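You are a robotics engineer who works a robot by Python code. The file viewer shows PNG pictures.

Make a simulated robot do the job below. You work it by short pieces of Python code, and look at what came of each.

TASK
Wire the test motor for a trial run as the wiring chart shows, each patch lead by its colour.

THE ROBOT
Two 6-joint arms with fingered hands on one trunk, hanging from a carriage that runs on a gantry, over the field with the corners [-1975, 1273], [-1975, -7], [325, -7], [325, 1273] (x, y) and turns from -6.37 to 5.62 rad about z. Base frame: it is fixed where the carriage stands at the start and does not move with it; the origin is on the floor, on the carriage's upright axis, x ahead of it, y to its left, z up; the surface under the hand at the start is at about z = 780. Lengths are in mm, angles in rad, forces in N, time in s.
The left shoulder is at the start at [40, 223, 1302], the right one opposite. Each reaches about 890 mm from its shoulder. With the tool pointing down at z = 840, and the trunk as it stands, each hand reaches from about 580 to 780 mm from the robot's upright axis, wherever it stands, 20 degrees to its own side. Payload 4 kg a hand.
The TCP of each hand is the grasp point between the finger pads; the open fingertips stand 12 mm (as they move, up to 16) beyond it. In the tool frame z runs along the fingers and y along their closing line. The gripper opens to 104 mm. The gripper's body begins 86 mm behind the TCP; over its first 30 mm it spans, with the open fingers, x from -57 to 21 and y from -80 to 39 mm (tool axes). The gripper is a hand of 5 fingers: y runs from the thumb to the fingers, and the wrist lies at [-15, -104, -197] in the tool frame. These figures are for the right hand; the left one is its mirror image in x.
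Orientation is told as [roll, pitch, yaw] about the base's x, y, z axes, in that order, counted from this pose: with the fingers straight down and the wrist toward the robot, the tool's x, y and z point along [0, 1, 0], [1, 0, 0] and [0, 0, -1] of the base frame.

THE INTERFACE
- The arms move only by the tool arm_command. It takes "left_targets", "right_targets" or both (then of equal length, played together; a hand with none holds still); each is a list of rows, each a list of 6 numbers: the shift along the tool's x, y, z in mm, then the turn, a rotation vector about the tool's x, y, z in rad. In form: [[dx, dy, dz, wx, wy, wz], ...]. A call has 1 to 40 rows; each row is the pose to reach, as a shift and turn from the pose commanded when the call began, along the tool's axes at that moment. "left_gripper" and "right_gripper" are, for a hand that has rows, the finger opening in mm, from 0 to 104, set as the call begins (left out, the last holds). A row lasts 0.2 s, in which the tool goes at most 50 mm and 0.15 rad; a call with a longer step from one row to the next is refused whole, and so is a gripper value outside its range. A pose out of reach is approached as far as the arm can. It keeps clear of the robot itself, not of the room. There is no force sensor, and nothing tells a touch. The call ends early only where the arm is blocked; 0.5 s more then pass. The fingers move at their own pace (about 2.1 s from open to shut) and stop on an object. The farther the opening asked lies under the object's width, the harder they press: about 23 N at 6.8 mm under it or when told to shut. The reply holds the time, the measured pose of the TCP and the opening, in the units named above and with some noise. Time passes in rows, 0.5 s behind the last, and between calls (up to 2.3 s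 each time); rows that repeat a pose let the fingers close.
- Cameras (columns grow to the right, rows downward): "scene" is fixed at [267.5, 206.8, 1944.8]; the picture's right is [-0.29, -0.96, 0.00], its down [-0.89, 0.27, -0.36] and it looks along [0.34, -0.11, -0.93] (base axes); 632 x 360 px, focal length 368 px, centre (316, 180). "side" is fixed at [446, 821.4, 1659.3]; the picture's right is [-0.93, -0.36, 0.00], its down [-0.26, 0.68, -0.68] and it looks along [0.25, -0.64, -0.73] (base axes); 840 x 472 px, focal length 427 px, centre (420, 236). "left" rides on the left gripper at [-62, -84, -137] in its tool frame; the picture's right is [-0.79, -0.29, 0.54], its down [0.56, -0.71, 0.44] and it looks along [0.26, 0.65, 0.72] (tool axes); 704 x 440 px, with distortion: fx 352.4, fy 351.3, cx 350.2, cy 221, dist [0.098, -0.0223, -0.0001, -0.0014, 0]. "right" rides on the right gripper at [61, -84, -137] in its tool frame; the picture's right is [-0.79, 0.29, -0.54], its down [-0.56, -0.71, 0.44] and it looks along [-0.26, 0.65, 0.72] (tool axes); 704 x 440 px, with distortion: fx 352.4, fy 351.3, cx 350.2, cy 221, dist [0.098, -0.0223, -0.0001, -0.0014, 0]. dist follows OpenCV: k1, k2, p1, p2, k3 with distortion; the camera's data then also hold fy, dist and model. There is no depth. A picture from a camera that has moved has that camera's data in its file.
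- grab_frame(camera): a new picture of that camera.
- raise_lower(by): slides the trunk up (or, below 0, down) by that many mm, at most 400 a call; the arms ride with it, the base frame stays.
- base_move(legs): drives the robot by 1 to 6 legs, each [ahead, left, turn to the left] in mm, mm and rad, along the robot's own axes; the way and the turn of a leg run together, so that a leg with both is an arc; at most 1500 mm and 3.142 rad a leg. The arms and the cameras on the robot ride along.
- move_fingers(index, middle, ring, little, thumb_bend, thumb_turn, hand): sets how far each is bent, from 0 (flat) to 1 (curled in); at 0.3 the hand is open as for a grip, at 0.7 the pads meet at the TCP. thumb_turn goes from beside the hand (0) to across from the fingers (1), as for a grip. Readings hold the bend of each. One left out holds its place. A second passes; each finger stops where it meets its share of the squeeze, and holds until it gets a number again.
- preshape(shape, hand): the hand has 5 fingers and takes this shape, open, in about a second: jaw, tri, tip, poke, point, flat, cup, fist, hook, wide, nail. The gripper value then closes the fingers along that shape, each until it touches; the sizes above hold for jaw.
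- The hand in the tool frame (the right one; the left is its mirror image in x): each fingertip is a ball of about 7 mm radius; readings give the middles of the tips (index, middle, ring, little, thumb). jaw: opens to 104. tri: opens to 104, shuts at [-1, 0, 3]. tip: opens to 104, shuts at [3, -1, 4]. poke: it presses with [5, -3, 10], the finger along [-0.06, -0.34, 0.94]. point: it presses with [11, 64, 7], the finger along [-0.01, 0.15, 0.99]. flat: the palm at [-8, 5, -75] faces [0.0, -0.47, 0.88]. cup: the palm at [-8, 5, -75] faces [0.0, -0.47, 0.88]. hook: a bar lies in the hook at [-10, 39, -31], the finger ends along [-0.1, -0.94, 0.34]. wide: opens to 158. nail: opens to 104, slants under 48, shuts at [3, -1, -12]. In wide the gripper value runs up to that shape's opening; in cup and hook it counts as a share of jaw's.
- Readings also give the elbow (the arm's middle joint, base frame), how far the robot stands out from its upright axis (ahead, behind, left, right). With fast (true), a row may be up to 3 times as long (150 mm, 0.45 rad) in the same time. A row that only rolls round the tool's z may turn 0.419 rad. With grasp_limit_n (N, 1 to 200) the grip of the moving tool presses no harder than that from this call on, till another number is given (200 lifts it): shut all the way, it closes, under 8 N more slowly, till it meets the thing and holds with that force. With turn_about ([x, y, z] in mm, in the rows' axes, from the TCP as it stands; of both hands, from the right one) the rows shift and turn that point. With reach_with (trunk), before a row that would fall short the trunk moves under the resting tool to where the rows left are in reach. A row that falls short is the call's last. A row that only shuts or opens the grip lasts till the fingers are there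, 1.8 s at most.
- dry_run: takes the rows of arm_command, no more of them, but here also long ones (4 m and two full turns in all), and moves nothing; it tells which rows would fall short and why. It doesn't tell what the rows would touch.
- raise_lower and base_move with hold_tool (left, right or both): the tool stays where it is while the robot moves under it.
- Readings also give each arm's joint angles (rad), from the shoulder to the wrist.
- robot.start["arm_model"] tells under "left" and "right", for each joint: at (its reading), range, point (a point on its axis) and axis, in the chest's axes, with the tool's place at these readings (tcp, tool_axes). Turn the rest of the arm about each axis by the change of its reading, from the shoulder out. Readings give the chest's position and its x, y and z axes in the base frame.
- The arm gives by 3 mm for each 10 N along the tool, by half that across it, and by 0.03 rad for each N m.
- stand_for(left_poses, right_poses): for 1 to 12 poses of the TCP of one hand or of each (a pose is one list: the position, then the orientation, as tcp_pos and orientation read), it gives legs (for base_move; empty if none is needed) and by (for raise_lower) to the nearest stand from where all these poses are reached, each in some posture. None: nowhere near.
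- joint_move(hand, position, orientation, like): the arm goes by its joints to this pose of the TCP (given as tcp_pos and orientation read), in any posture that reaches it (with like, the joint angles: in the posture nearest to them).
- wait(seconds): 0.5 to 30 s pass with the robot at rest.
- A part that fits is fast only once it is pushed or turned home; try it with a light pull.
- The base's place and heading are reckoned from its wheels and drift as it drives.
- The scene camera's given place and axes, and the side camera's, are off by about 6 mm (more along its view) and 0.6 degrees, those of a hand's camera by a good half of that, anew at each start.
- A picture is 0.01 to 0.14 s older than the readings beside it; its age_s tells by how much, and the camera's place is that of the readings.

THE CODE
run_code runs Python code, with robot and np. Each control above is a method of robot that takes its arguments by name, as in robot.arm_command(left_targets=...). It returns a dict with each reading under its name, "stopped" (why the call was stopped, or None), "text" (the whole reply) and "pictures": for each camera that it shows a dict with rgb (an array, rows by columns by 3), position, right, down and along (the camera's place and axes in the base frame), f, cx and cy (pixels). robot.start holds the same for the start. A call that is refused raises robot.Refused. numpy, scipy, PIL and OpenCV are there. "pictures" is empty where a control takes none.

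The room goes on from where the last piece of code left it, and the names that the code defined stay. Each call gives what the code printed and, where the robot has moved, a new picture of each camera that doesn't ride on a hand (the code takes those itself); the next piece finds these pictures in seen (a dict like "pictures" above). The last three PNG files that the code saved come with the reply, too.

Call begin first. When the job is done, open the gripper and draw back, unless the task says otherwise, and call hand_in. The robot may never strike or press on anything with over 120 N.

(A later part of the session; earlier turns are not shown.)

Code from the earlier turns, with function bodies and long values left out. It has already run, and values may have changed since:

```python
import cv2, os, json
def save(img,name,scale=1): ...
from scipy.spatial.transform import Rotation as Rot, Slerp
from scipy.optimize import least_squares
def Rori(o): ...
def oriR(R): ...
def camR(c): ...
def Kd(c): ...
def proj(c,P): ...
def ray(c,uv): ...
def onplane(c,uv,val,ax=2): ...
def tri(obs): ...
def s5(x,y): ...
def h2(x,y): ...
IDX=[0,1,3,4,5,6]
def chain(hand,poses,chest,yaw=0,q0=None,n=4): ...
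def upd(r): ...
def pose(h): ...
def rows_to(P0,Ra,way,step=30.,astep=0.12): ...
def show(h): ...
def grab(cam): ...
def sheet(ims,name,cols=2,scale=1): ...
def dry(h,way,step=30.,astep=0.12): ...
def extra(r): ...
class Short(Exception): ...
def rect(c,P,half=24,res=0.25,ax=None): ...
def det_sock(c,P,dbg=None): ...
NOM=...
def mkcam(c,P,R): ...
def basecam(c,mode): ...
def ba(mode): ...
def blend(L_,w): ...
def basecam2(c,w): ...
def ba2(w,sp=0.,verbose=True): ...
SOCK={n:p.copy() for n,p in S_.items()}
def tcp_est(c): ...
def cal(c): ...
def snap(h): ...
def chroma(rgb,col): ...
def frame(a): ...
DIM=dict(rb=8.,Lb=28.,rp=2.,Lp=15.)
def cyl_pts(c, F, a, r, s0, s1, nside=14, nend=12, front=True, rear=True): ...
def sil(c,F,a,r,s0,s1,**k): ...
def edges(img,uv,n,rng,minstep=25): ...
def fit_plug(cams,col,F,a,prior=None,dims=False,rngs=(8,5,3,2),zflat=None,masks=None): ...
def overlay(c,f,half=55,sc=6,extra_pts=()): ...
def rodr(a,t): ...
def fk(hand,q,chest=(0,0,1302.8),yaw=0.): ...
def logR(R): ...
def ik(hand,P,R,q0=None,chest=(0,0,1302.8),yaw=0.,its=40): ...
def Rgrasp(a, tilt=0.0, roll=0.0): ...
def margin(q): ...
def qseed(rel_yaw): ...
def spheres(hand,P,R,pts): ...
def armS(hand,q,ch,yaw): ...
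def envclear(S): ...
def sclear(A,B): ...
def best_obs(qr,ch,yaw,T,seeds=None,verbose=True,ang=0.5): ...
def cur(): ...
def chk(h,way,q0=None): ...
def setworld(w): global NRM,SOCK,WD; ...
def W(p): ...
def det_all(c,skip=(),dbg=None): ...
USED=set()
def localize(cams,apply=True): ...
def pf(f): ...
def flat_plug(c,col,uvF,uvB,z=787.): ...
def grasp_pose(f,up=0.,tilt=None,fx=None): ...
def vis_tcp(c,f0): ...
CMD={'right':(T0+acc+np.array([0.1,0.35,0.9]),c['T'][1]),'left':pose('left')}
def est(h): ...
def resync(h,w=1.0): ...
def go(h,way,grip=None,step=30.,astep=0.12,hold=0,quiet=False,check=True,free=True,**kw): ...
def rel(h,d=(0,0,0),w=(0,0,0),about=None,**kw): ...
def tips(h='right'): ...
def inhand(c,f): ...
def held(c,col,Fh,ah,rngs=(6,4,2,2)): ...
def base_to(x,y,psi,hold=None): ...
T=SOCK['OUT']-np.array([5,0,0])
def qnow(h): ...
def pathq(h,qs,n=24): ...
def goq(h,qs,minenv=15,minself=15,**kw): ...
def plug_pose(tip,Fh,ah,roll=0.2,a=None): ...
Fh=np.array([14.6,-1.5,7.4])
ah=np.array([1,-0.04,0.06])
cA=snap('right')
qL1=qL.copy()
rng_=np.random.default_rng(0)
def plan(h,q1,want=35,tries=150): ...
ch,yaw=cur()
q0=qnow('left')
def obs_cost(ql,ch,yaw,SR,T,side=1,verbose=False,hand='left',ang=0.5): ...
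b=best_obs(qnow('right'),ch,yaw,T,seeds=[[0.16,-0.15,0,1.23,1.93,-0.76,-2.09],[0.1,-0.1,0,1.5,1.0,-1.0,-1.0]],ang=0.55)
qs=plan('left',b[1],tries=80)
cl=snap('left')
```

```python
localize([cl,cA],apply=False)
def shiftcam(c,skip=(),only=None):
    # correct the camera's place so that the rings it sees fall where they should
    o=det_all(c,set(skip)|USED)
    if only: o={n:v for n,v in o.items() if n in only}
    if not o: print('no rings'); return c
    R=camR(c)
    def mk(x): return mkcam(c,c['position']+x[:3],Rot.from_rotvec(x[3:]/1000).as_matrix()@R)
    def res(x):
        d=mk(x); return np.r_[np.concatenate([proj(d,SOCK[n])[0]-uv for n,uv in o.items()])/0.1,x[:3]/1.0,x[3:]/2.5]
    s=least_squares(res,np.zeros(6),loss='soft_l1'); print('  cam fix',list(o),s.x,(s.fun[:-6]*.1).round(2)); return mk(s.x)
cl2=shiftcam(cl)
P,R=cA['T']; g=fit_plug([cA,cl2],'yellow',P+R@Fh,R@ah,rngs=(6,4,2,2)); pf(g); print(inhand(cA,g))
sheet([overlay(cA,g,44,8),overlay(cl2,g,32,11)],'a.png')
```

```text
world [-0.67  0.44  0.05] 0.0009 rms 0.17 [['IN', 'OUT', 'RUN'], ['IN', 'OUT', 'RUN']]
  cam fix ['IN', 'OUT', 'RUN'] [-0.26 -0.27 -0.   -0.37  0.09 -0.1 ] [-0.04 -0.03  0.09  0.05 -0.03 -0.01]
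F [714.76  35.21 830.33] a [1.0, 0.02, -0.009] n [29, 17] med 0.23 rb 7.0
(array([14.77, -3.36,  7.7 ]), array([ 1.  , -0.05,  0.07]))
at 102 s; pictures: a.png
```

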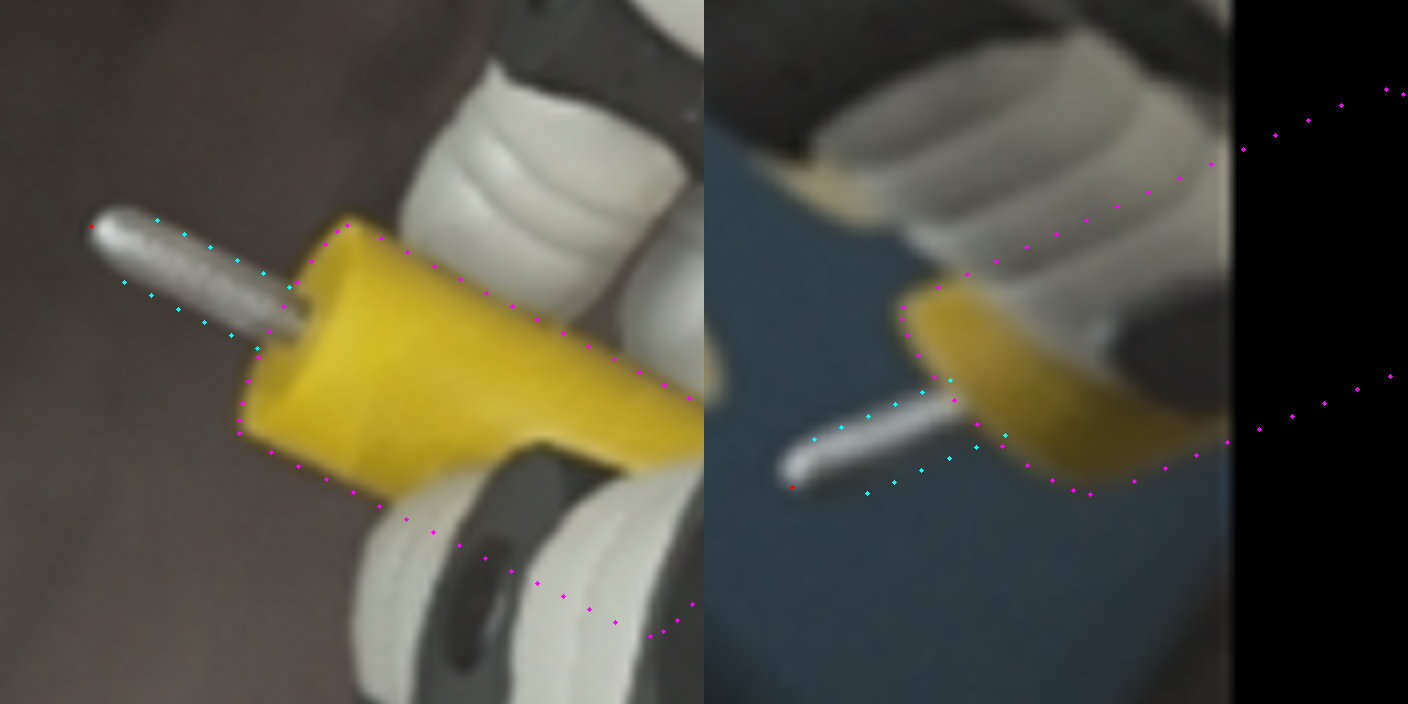

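```python
H={'F':inhand(cA,g)[0],'a':inhand(cA,g)[1]}
def measure(col,sock,name='a.png',upd_=True,rings=True):
    cr=snap('right'); cl=snap('left')
    if rings: cl=shiftcam(cl,skip=[sock]); 
    P,R=cr['T']; g=fit_plug([cr,cl],col,P+R@H['F'],R@H['a'],rngs=(5,3,2,2))
    tip=g['F']+g['a']*DIM['Lp']; Fh,ah=inhand(cr,g)
    print('tip-sock',tip-SOCK[sock],'a',g['a'].round(3).tolist(),'n',g['n'],'med',round(g['med'],2),'inhand',Fh,ah.round(3).tolist(),'T-cmd',P-CMD['right'][0])
    if upd_: H['F'],H['a']=Fh,ah
    if name: sheet([overlay(cr,g,44,8,[SOCK[sock]]),overlay(cl,g,32,11,[SOCK[sock]])],name)
    return g,cr,cl
go('right',plug_pose(SOCK['OUT']-NRM*6,H['F'],H['a']),step=10,hold=1)
g,cr,cl=measure('yellow','OUT'); sheet([cr,cl],'b.png')
```

```text
right t 103.2 P [748.41  29.85 835.31] err [-0.04  0.38  0.05] [2. 1. 0.] w 7.3 q [ 0.6  -0.06  0.73 -0.51 -1.23  1.56] []
  cam fix ['IN', 'COM'] [-0.25 -0.29  0.03 -0.1   0.05 -0.25] [ 0. -0. -0.  0.]
tip-sock [-5.51 -0.25 -1.03] a [1.0, -0.025, -0.016] n [25, 34] med 0.22 inhand [14.95 -2.86  8.04] [0.996, -0.026, 0.084] T-cmd [ 0.34  0.43 -0.4 ]
at 103 s; pictures: scene, side, a.png, b.png
```

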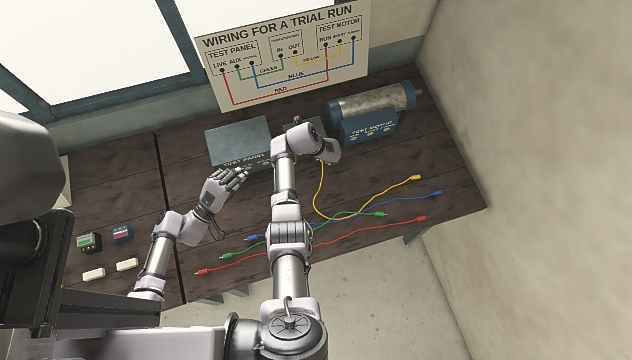

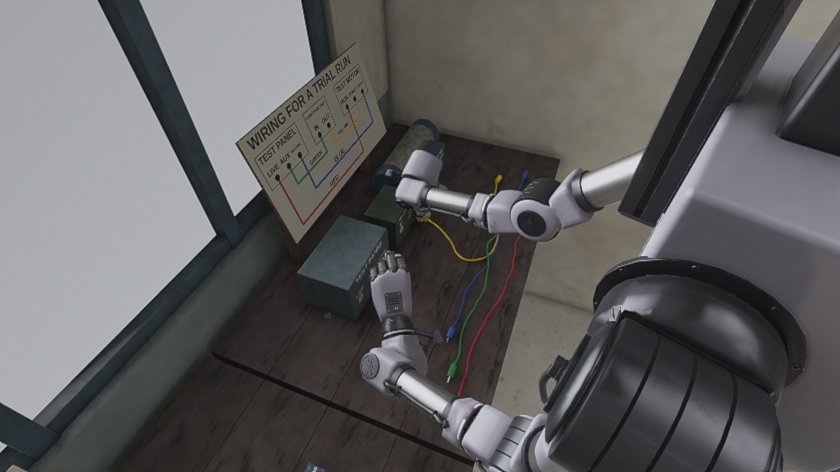

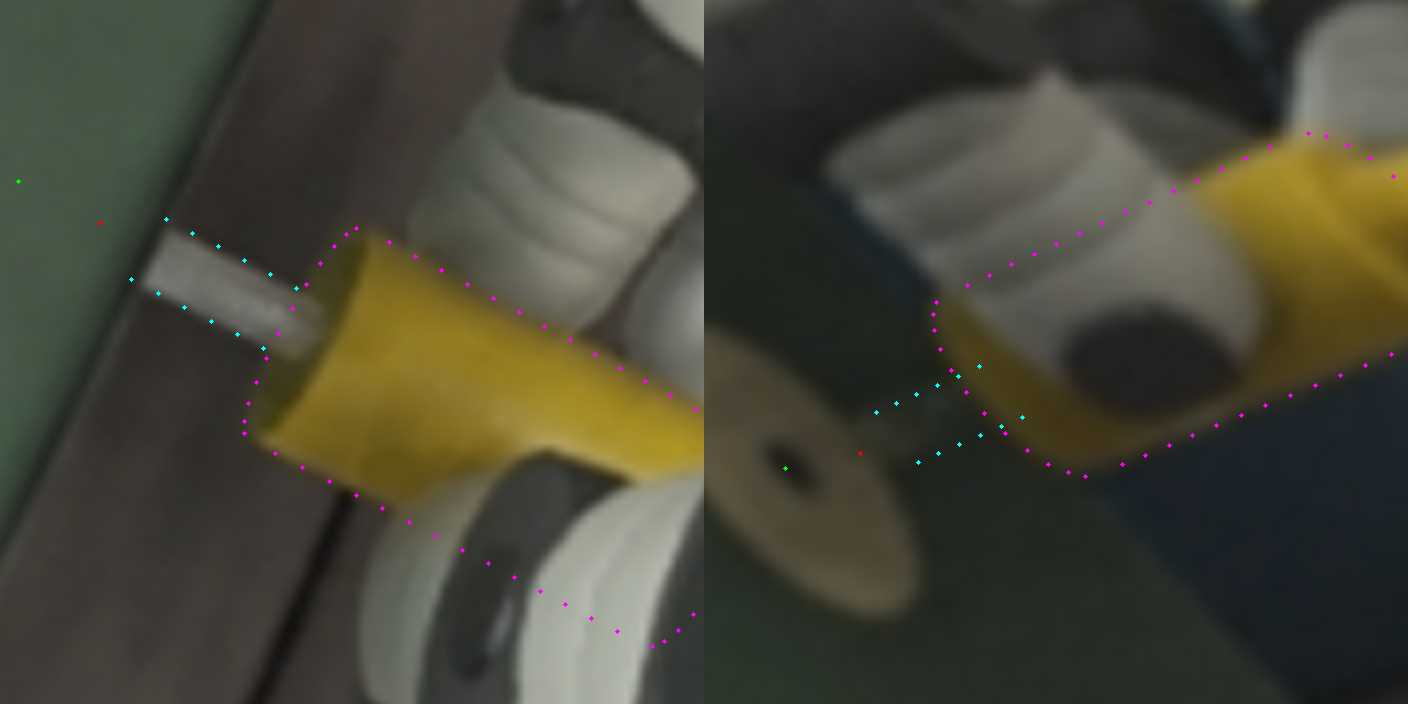

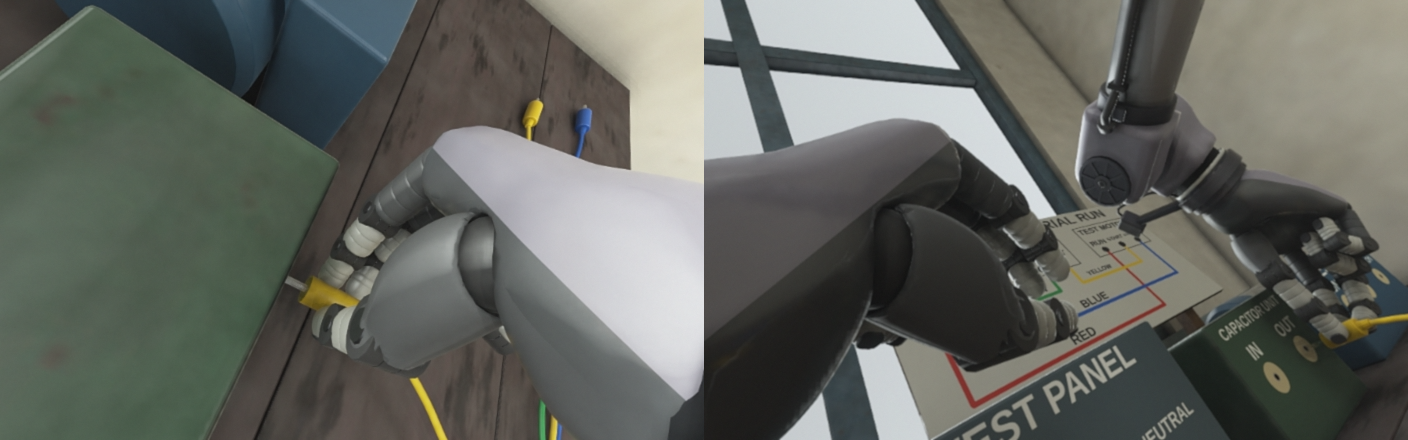

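```python
def shiftcam(c,skip=(),only=None,verbose=True):
    o=det_all(c,set(skip)|USED)
    if only: o={n:v for n,v in o.items() if n in only}
    o={n:v for n,v in o.items() if np.linalg.norm(proj(c,SOCK[n])[0]-v)<4}
    if not o: print('no rings'); return c
    R=camR(c)
    def mk(x): return mkcam(c,c['position']+x[:3],Rot.from_rotvec(x[3:]/1000).as_matrix()@R)
    def res(x):
        d=mk(x); return np.r_[np.concatenate([proj(d,SOCK[n])[0]-uv for n,uv in o.items()])/0.1,x[:3]/1.0,x[3:]/2.5]
    s=least_squares(res,np.zeros(6),loss='soft_l1')
    if verbose: print('  cam fix',list(o),s.x,(s.fun[:-6]*.1).round(2))
    return mk(s.x)
LREF={'c':cl2}
def measure(col,sock,name='a.png',upd_=True):
    cr=snap('right'); cl=grab('left'); cl=mkcam(cl,LREF['c']['position'],camR(LREF['c']))
    P,R=cr['T']; g=fit_plug([cr,cl],col,P+R@H['F'],R@H['a'],rngs=(5,3,2,2))
    tip=g['F']+g['a']*DIM['Lp']; Fh,ah=inhand(cr,g); g['tip']=tip-SOCK[sock]
    print('tip-sock',tip-SOCK[sock],'a',g['a'].round(3).tolist(),'n',g['n'],'med',round(g['med'],2),'inhand',Fh,ah.round(3).tolist(),'T-cmd',P-CMD['right'][0])
    if upd_: H['F'],H['a']=Fh,ah
    if name: sheet([overlay(cr,g,44,8,[SOCK[sock]]),overlay(cl,g,32,11,[SOCK[sock]])],name)
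    return g,cr,cl
g,cr,cl=measure('yellow','OUT',None); shiftcam(cl,only=['IN','OUT'])
go('right',plug_pose(SOCK['OUT']-NRM*2,H['F'],H['a']),step=3,hold=1,free=False)
g,cr,cl=measure('yellow','OUT','a.png')
go('right',plug_pose(SOCK['OUT']+NRM*3,H['F'],H['a']),step=1.5,hold=1,free=False)
g,cr,cl=measure('yellow','OUT','b.png',upd_=False)
```

```text
tip-sock [-5.3   0.05 -1.37] a [1.0, -0.017, -0.024] n [24, 36] med 0.21 inhand [15.13 -3.02  8.32] [0.995, -0.031, 0.093] T-cmd [ 0.34  0.43 -0.4 ]
  cam fix ['IN'] [-0.12 -0.09  0.06 -0.15 -0.04 -0.33] [ 0. -0.]
right t 104.1 P [752.37  29.89 834.96] err [ 0.39  0.47 -0.57] [-3.  0. -3.] w 7.3 q [ 0.59 -0.06  0.74 -0.51 -1.2   1.56] []
tip-sock [-0.69  0.25 -0.35] a [1.0, -0.012, -0.004] n [24, 27] med 0.26 inhand [15.44 -2.92  8.25] [0.995, -0.022, 0.095] T-cmd [ 1.    0.61 -0.36]
right t 105.1 P [757.    28.94 834.09] err [ 0.31 -0.47 -1.3 ] [-3.  3. -3.] w 7.3 q [ 0.61 -0.06  0.7  -0.51 -1.18  1.56] []
tip-sock [ 1.78 -0.57 -1.93] a [1.0, -0.0, -0.002] n [31, 20] med 0.29 inhand [13.56 -2.47  8.53] [0.995, -0.024, 0.095] T-cmd [ 0.64 -0.21 -1.31]
at 105 s; pictures: scene, side, a.png, b.png
```

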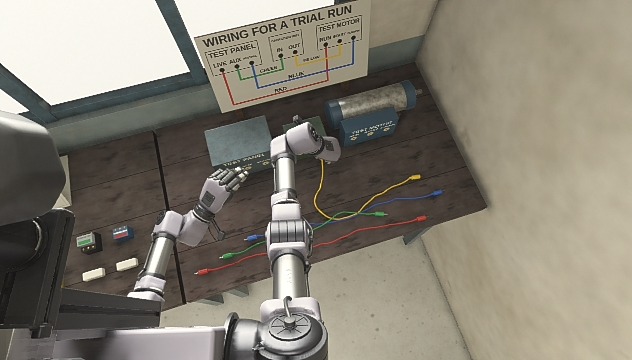

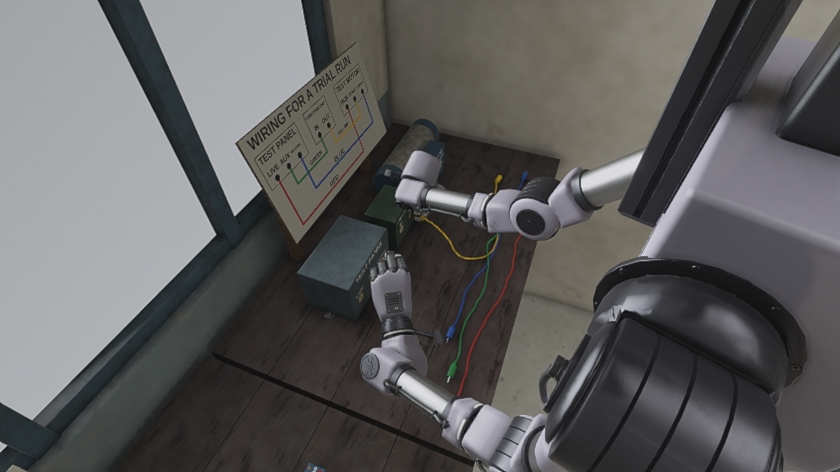

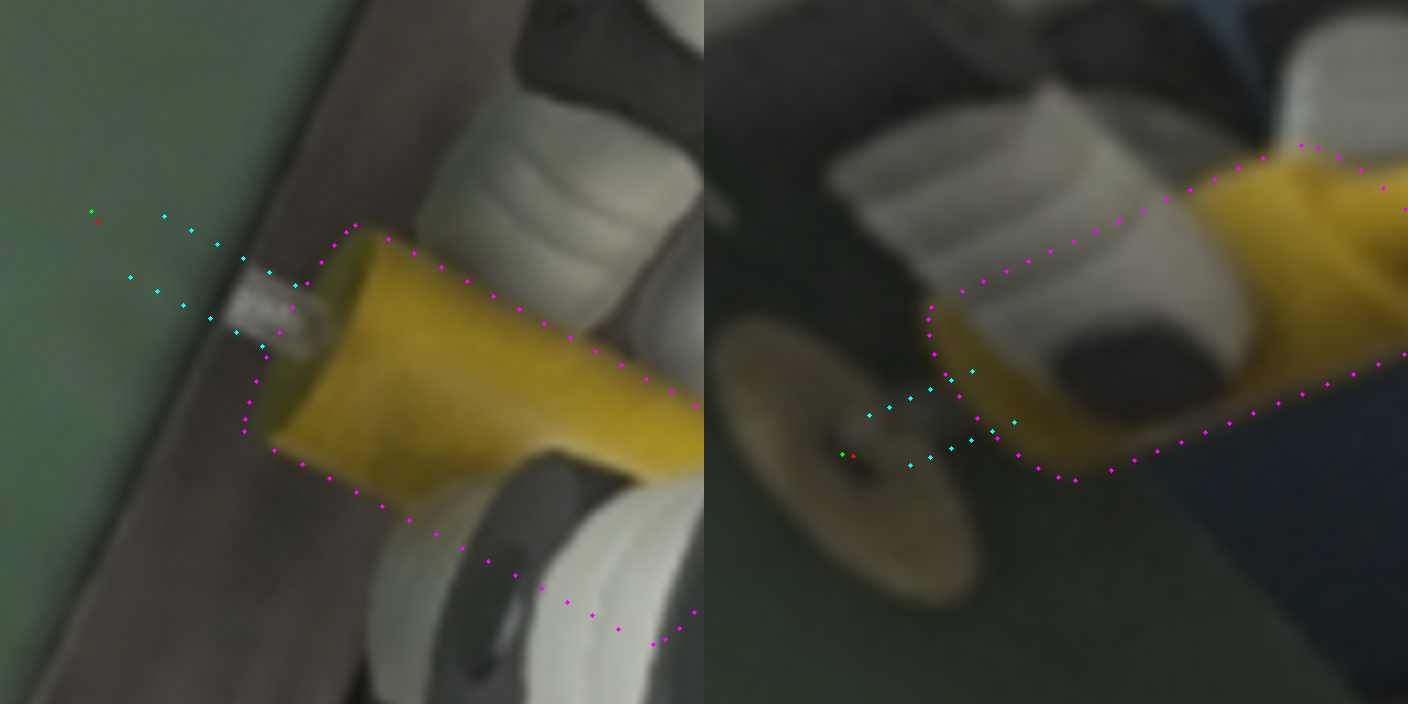

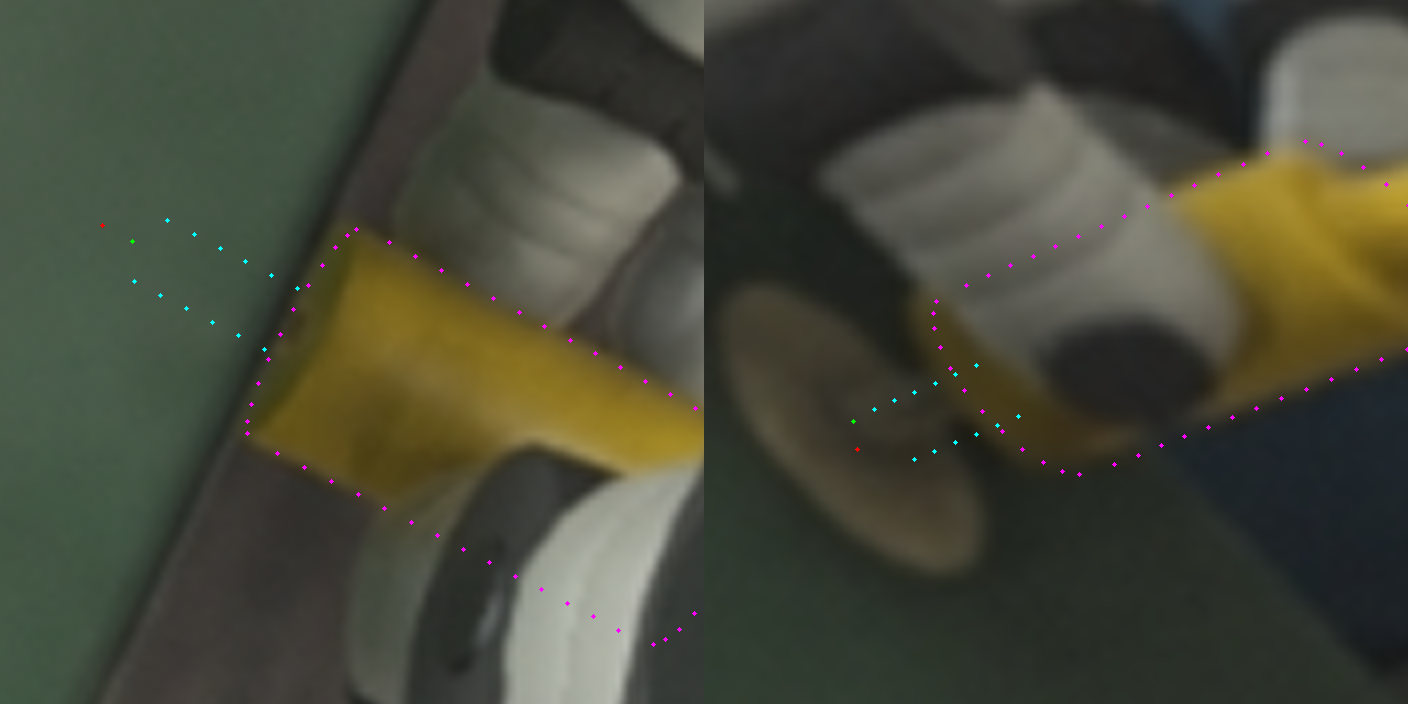

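```python
def bright(im,g=0.6):
    f=im.astype(np.float32); f=f/max(np.percentile(f,99.5),1); return (np.clip(f,0,1)**g*255).astype(np.uint8)
def crop(c,ctr,half,sc):
    x0,y0=int(ctr[0]-half),int(ctr[1]-half); M=np.array([[sc,0,-x0*sc+(sc-1)/2],[0,sc,-y0*sc+(sc-1)/2]],float)
    return cv2.warpAffine(c['rgb'],M,(2*half*sc,2*half*sc),flags=cv2.INTER_CUBIC)
def grid(im,st=60):
    im=im.copy(); im[::st,::3]=(255,255,255); im[::3,::st]=(255,255,255); return im
def rcrop(c): return grid(bright(crop(c,(325,295),45,5),0.8),75)
def lcrop(c,sock): return bright(crop(c,proj(LREF['c'],SOCK[sock]-NRM*14)[0],32,7),0.7)
seq=[(cA,cl2),(cr,cl)]
rel('right',NRM*4+np.array([0,0,0.6]),step=1.5,hold=1,free=False); seq.append((snap('right'),grab('left')))
sheet([rcrop(a) for a,b in seq]+[lcrop(b,'OUT') for a,b in seq],'a.png',3)
```

```text
right t 106.2 P [758.5   29.26 833.49] err [-2.19 -0.15 -2.51] [-2.  6. -2.] w 7.3 q [ 0.62 -0.06  0.68 -0.52 -1.18  1.57] []
at 106 s; pictures: scene, side, a.png
```

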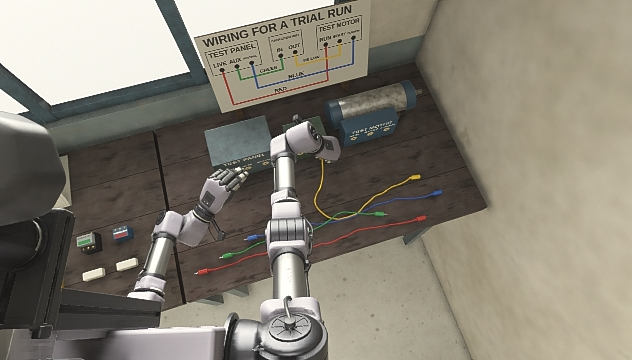

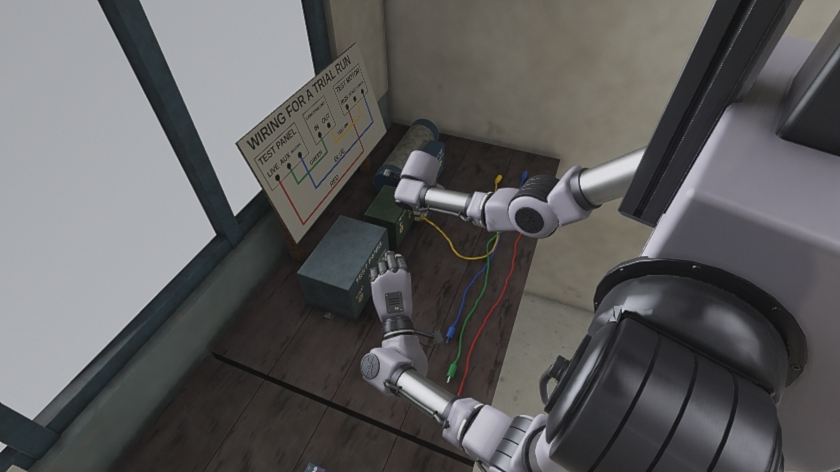

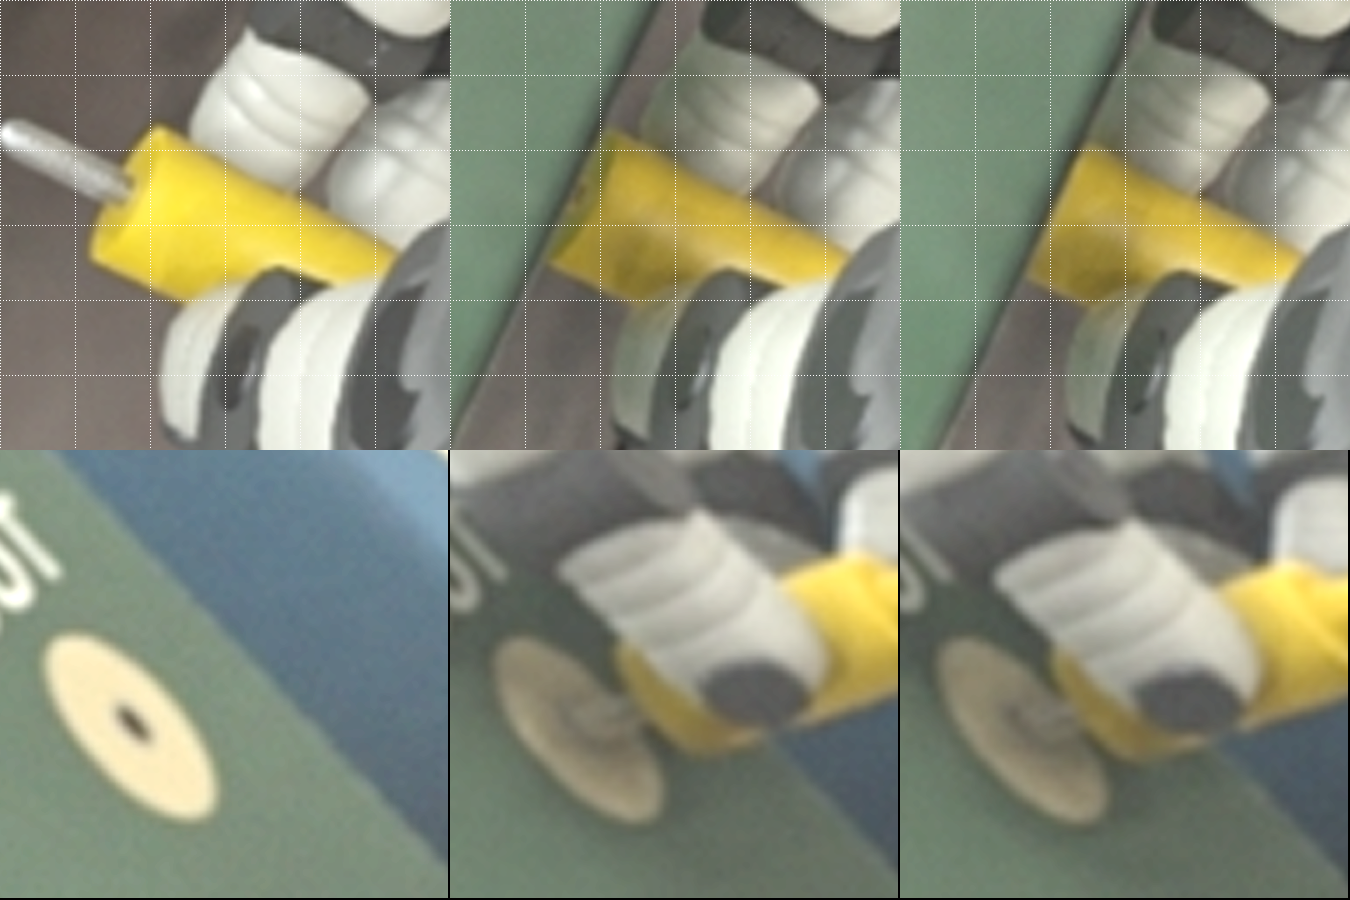

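```python
def lshift(cl):
    return shiftcam(mkcam(cl,LREF['c']['position'],camR(LREF['c'])),only=['IN'])
for a,b in seq: lshift(b)
seq=seq[-1:]
rel('right',np.array([0,0,2.0]),step=1.5,hold=1,free=False); seq.append((snap('right'),grab('left')))
rel('right',NRM*3+np.array([0,0,0.5]),step=1.,hold=1,free=False); seq.append((snap('right'),grab('left')))
for a,b in seq: print(a['T'][0]); lshift(b)
sheet([rcrop(a) for a,b in seq]+[lcrop(b,'OUT') for a,b in seq],'a.png',3)
```

```text
cam fix ['IN'] [ 0.01  0.    0.01 -0.02 -0.02  0.01] [-0. -0.]
  cam fix ['IN'] [-0.15 -0.12  0.06 -0.15 -0.02 -0.42] [ 0. -0.]
  cam fix ['IN'] [-0.42 -0.27 -0.08  0.06  0.24 -1.12] [ 0. -0.]
right t 106.8 P [758.11  30.07 835.38] err [-2.59  0.66 -2.62] [-3.  6. -2.] w 7.3 q [ 0.62 -0.07  0.69 -0.52 -1.18  1.56] []
right t 107.9 P [763.23  29.85 836.9 ] err [-0.47  0.44 -1.6 ] [-3.  7. -4.] w 6.7 q [ 0.63 -0.07  0.67 -0.52 -1.18  1.57] []
[758.88  29.24 833.7 ]
  cam fix ['IN'] [-0.42 -0.27 -0.08  0.06  0.24 -1.12] [ 0. -0.]
[758.8   29.94 835.43]
  cam fix ['IN'] [-0.42 -0.27 -0.03 -0.04  0.17 -1.13] [ 0. -0.]
[763.23  29.57 836.88]
  cam fix ['IN'] [-0.5  -0.3  -0.16  0.18  0.36 -1.33] [ 0. -0.]
at 108 s; pictures: scene, side, a.png
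```

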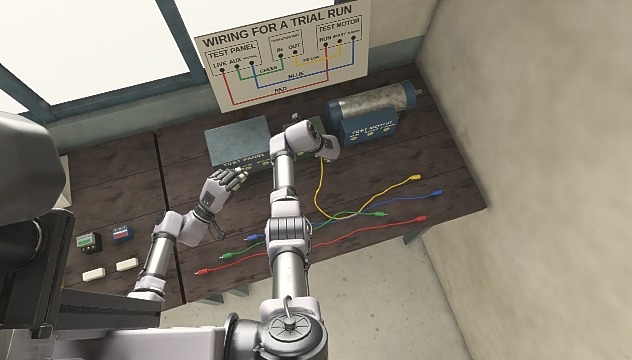

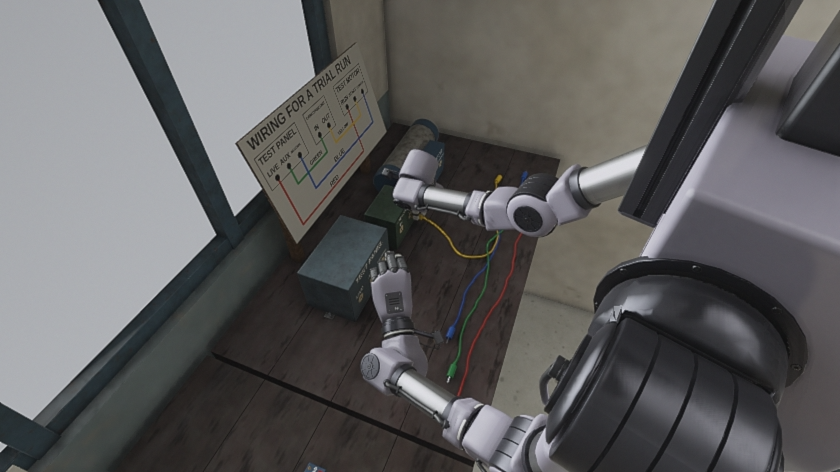

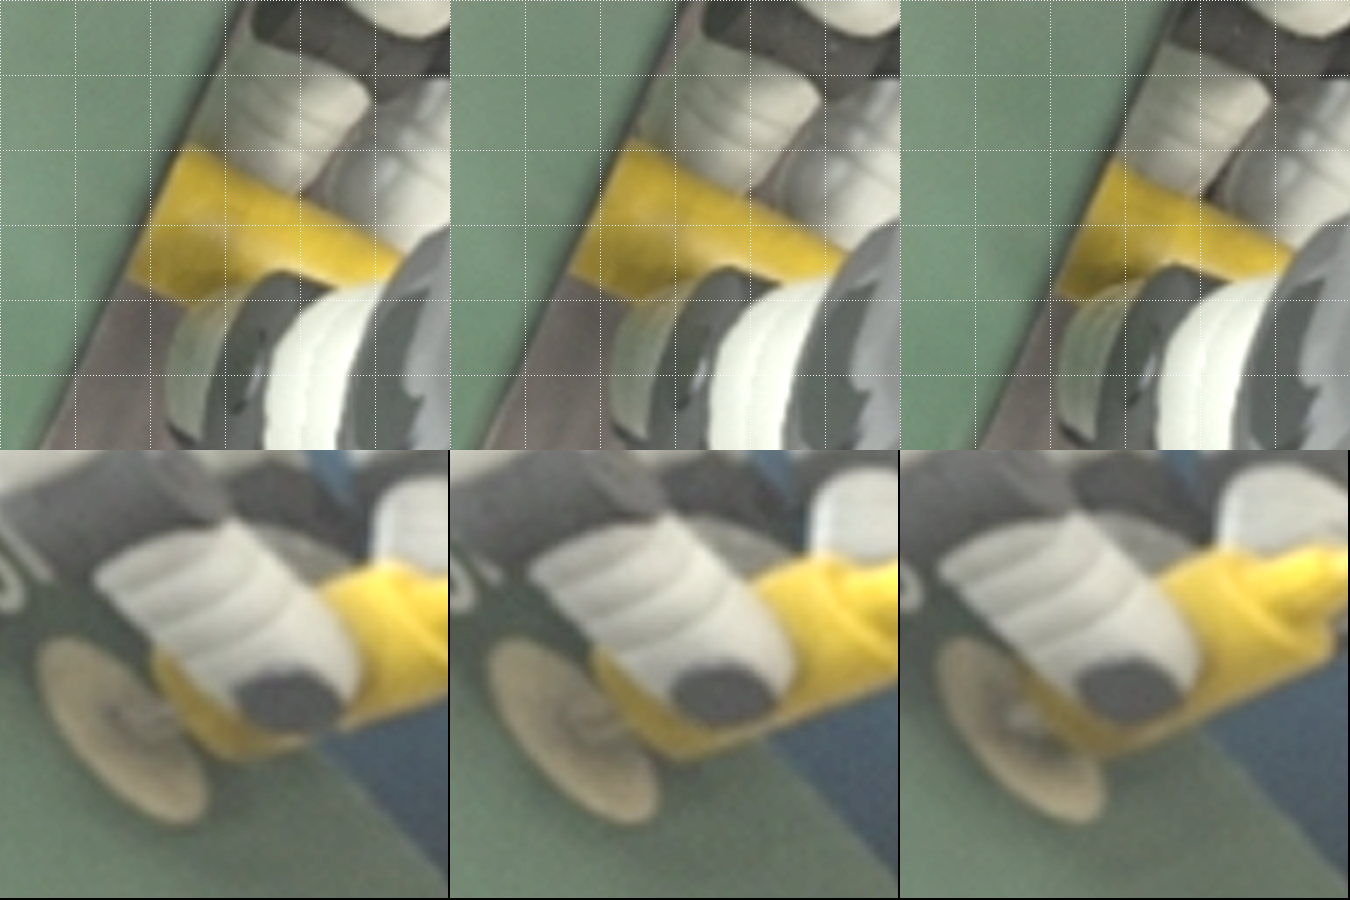

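```python
seq=seq[-1:]
rel('right',NRM*4+np.array([0,0,-1.0]),step=1.,hold=1,free=False); seq.append((snap('right'),grab('left')))
rel('right',NRM*3,step=1.,hold=1,free=False); seq.append((snap('right'),grab('left')))
for a,b in seq: print(a['T'][0]); lshift(b)
tips()
sheet([rcrop(a) for a,b in seq]+[lcrop(b,'OUT') for a,b in seq],'a.png',3); save(seq[-1][1]['rgb'][200:440,450:704],'b.png',4)
```

```text
right t 109.2 P [763.85  29.49 834.47] err [-3.85  0.08 -3.03] [-4.  9. -5.] w 6.7 q [ 0.65 -0.07  0.63 -0.52 -1.17  1.58] []
right t 110.2 P [765.06  28.83 834.31] err [-5.63 -0.59 -3.19] [-4. 12. -5.] w 6.8 q [ 0.66 -0.07  0.61 -0.52 -1.16  1.58] []
[763.23  29.57 836.88]
  cam fix ['IN'] [-0.5  -0.3  -0.16  0.18  0.36 -1.33] [ 0. -0.]
[764.09  29.6  834.55]
  cam fix ['IN'] [-0.74 -0.39 -0.28  0.36  0.56 -1.93] [ 0. -0.]
[765.6   28.86 834.23]
  cam fix ['IN'] [-1.02 -0.51 -0.26  0.3   0.59 -2.77] [ 0.01 -0.  ]
w 6.8 tips [[5.9, 9.9, 3.4], [-10.0, 10.4, 3.0], [-2.7, -14.3, 2.9]]
at 110 s; pictures: scene, side, a.png, b.png
```

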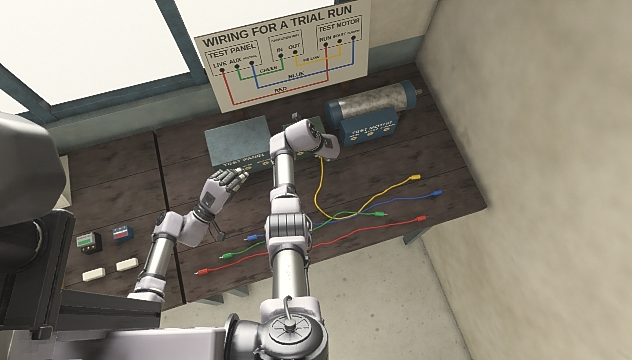

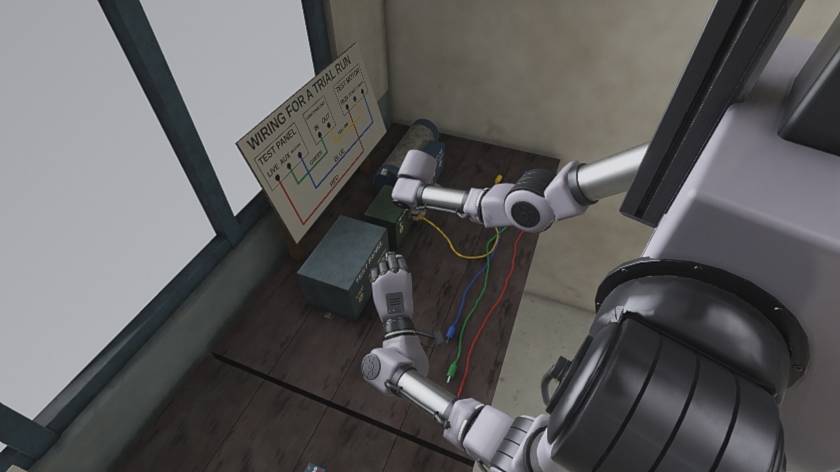

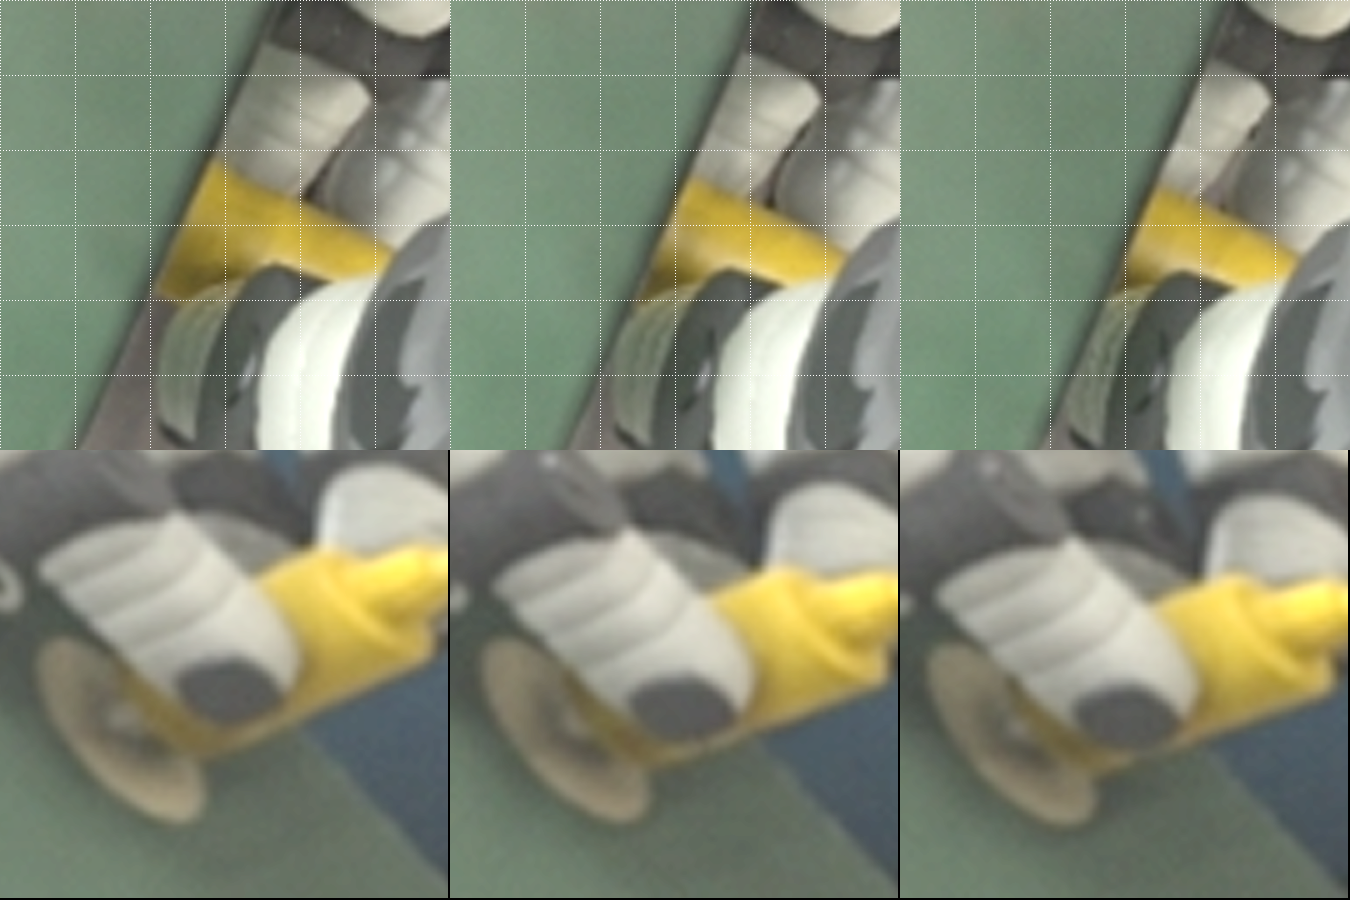

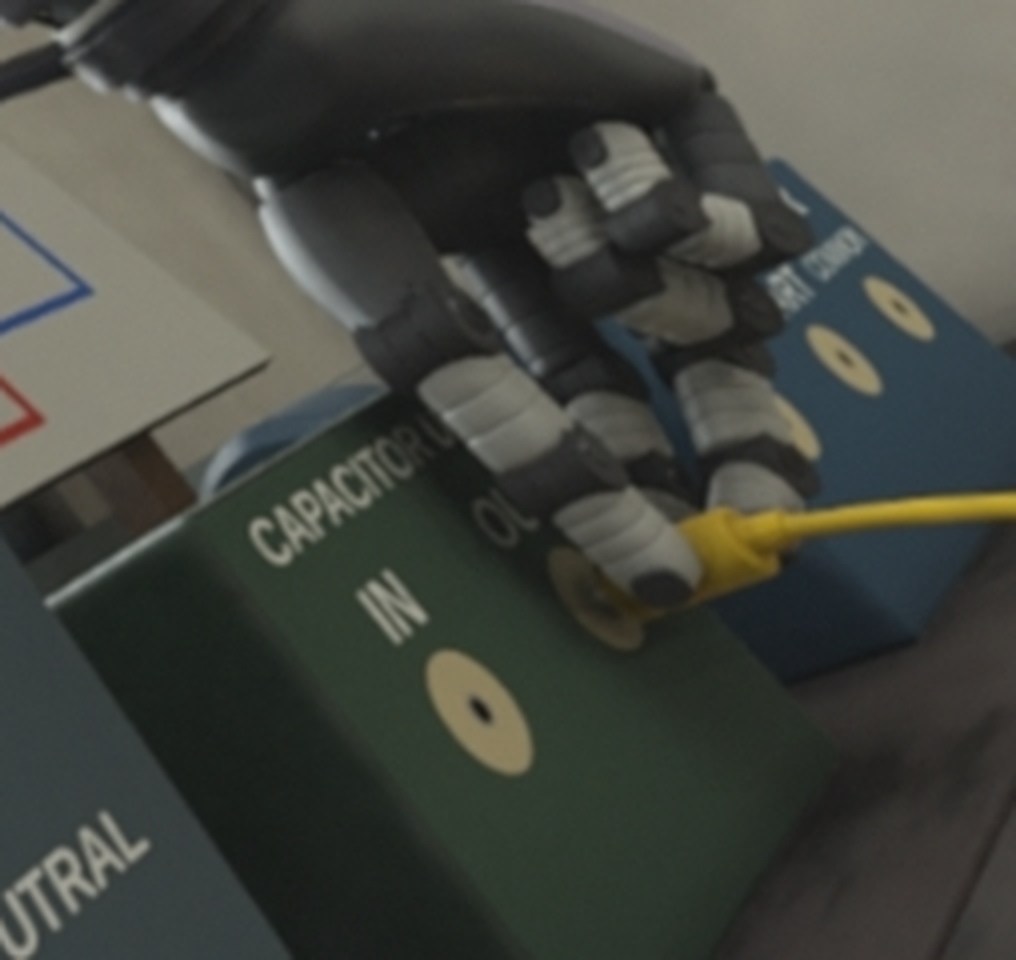

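```python
def fit_in(cams,col,sock,depth=10,rngs=(5,3,2,2),minstep=15):
    # plug whose pin passes through the hole: depth and two tilt angles
    a0,e1,e2=frame(NRM); imgs=[chroma(c['rgb'],col) for c in cams]; x=np.array([depth,0,0.])
    def FA(x): a=a0+e1*x[1]+e2*x[2]; a/=np.linalg.norm(a); return SOCK[sock]+a0*3-a*(DIM['Lp']+3-x[0]),a
    for rng in rngs:
        E=[]
        for c,im in zip(cams,imgs):
            uv,n,kind=sil(c,*FA(x),7.,-28,0); e=edges(im,uv,n,rng,minstep); ok=np.array([p is not None for p in e])
            E.append((ok,np.array([p for p,o in zip(e,ok) if o]).reshape(-1,2)))
        def res(x):
            out=[]
            for c,(ok,e) in zip(cams,E):
                uv,n,kind=sil(c,*FA(x),7.,-28,0); out+=list(((uv[ok]-e)*n[ok]).sum(1))
            return np.r_[out,(x[0]-depth)*0.02,x[1:]*3]
        s=least_squares(res,x,loss='cauchy',f_scale=max(0.35,rng/5)); x=s.x
    F,a=FA(x); print('  depth',x[0].round(2),'a',a.round(3).tolist(),'n',[int(ok.sum()) for ok,e in E],'med',np.median(np.abs(s.fun[:-3])).round(2))
    return dict(F=F,a=a,rb=7.,Lb=28.,depth=x[0])
rel('right',-NRM*5+np.array([0,0,-1.5]),step=2.,hold=1,free=False); seq.append((snap('right'),grab('left'))); tips()
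ov=[]
for a,b in seq:
    b2=lshift(b); g=fit_in([b2],'yellow','OUT'); ov.append(bright(overlay(b2,g,32,10),0.7))
sheet(ov,'a.png')
```

```text
right t 111.0 P [764.53  29.95 834.08] err [-1.17  0.54 -1.92] [-4.  4. -4.] w 6.8 q [ 0.64 -0.07  0.64 -0.52 -1.16  1.58] []
w 6.8 tips [[5.9, 9.9, 3.4], [-10.0, 10.4, 3.0], [-1.1, -13.7, 2.6]]
  cam fix ['IN'] [-0.5  -0.3  -0.16  0.18  0.36 -1.33] [ 0. -0.]
  depth 5.65 a [0.99, -0.126, -0.059] n [26] med 0.17
  cam fix ['IN'] [-0.74 -0.39 -0.28  0.36  0.56 -1.93] [ 0. -0.]
  depth 5.87 a [0.989, -0.145, -0.001] n [22] med 0.12
  cam fix ['IN'] [-1.02 -0.51 -0.26  0.3   0.59 -2.77] [ 0.01 -0.  ]
  depth 5.88 a [0.987, -0.159, 0.01] n [21] med 0.13
  cam fix ['IN'] [-0.11 -0.08  0.04 -0.11 -0.02 -0.3 ] [ 0. -0.]
  depth 6.42 a [0.983, -0.182, 0.006] n [22] med 0.11
at 111 s; pictures: scene, side, a.png
```

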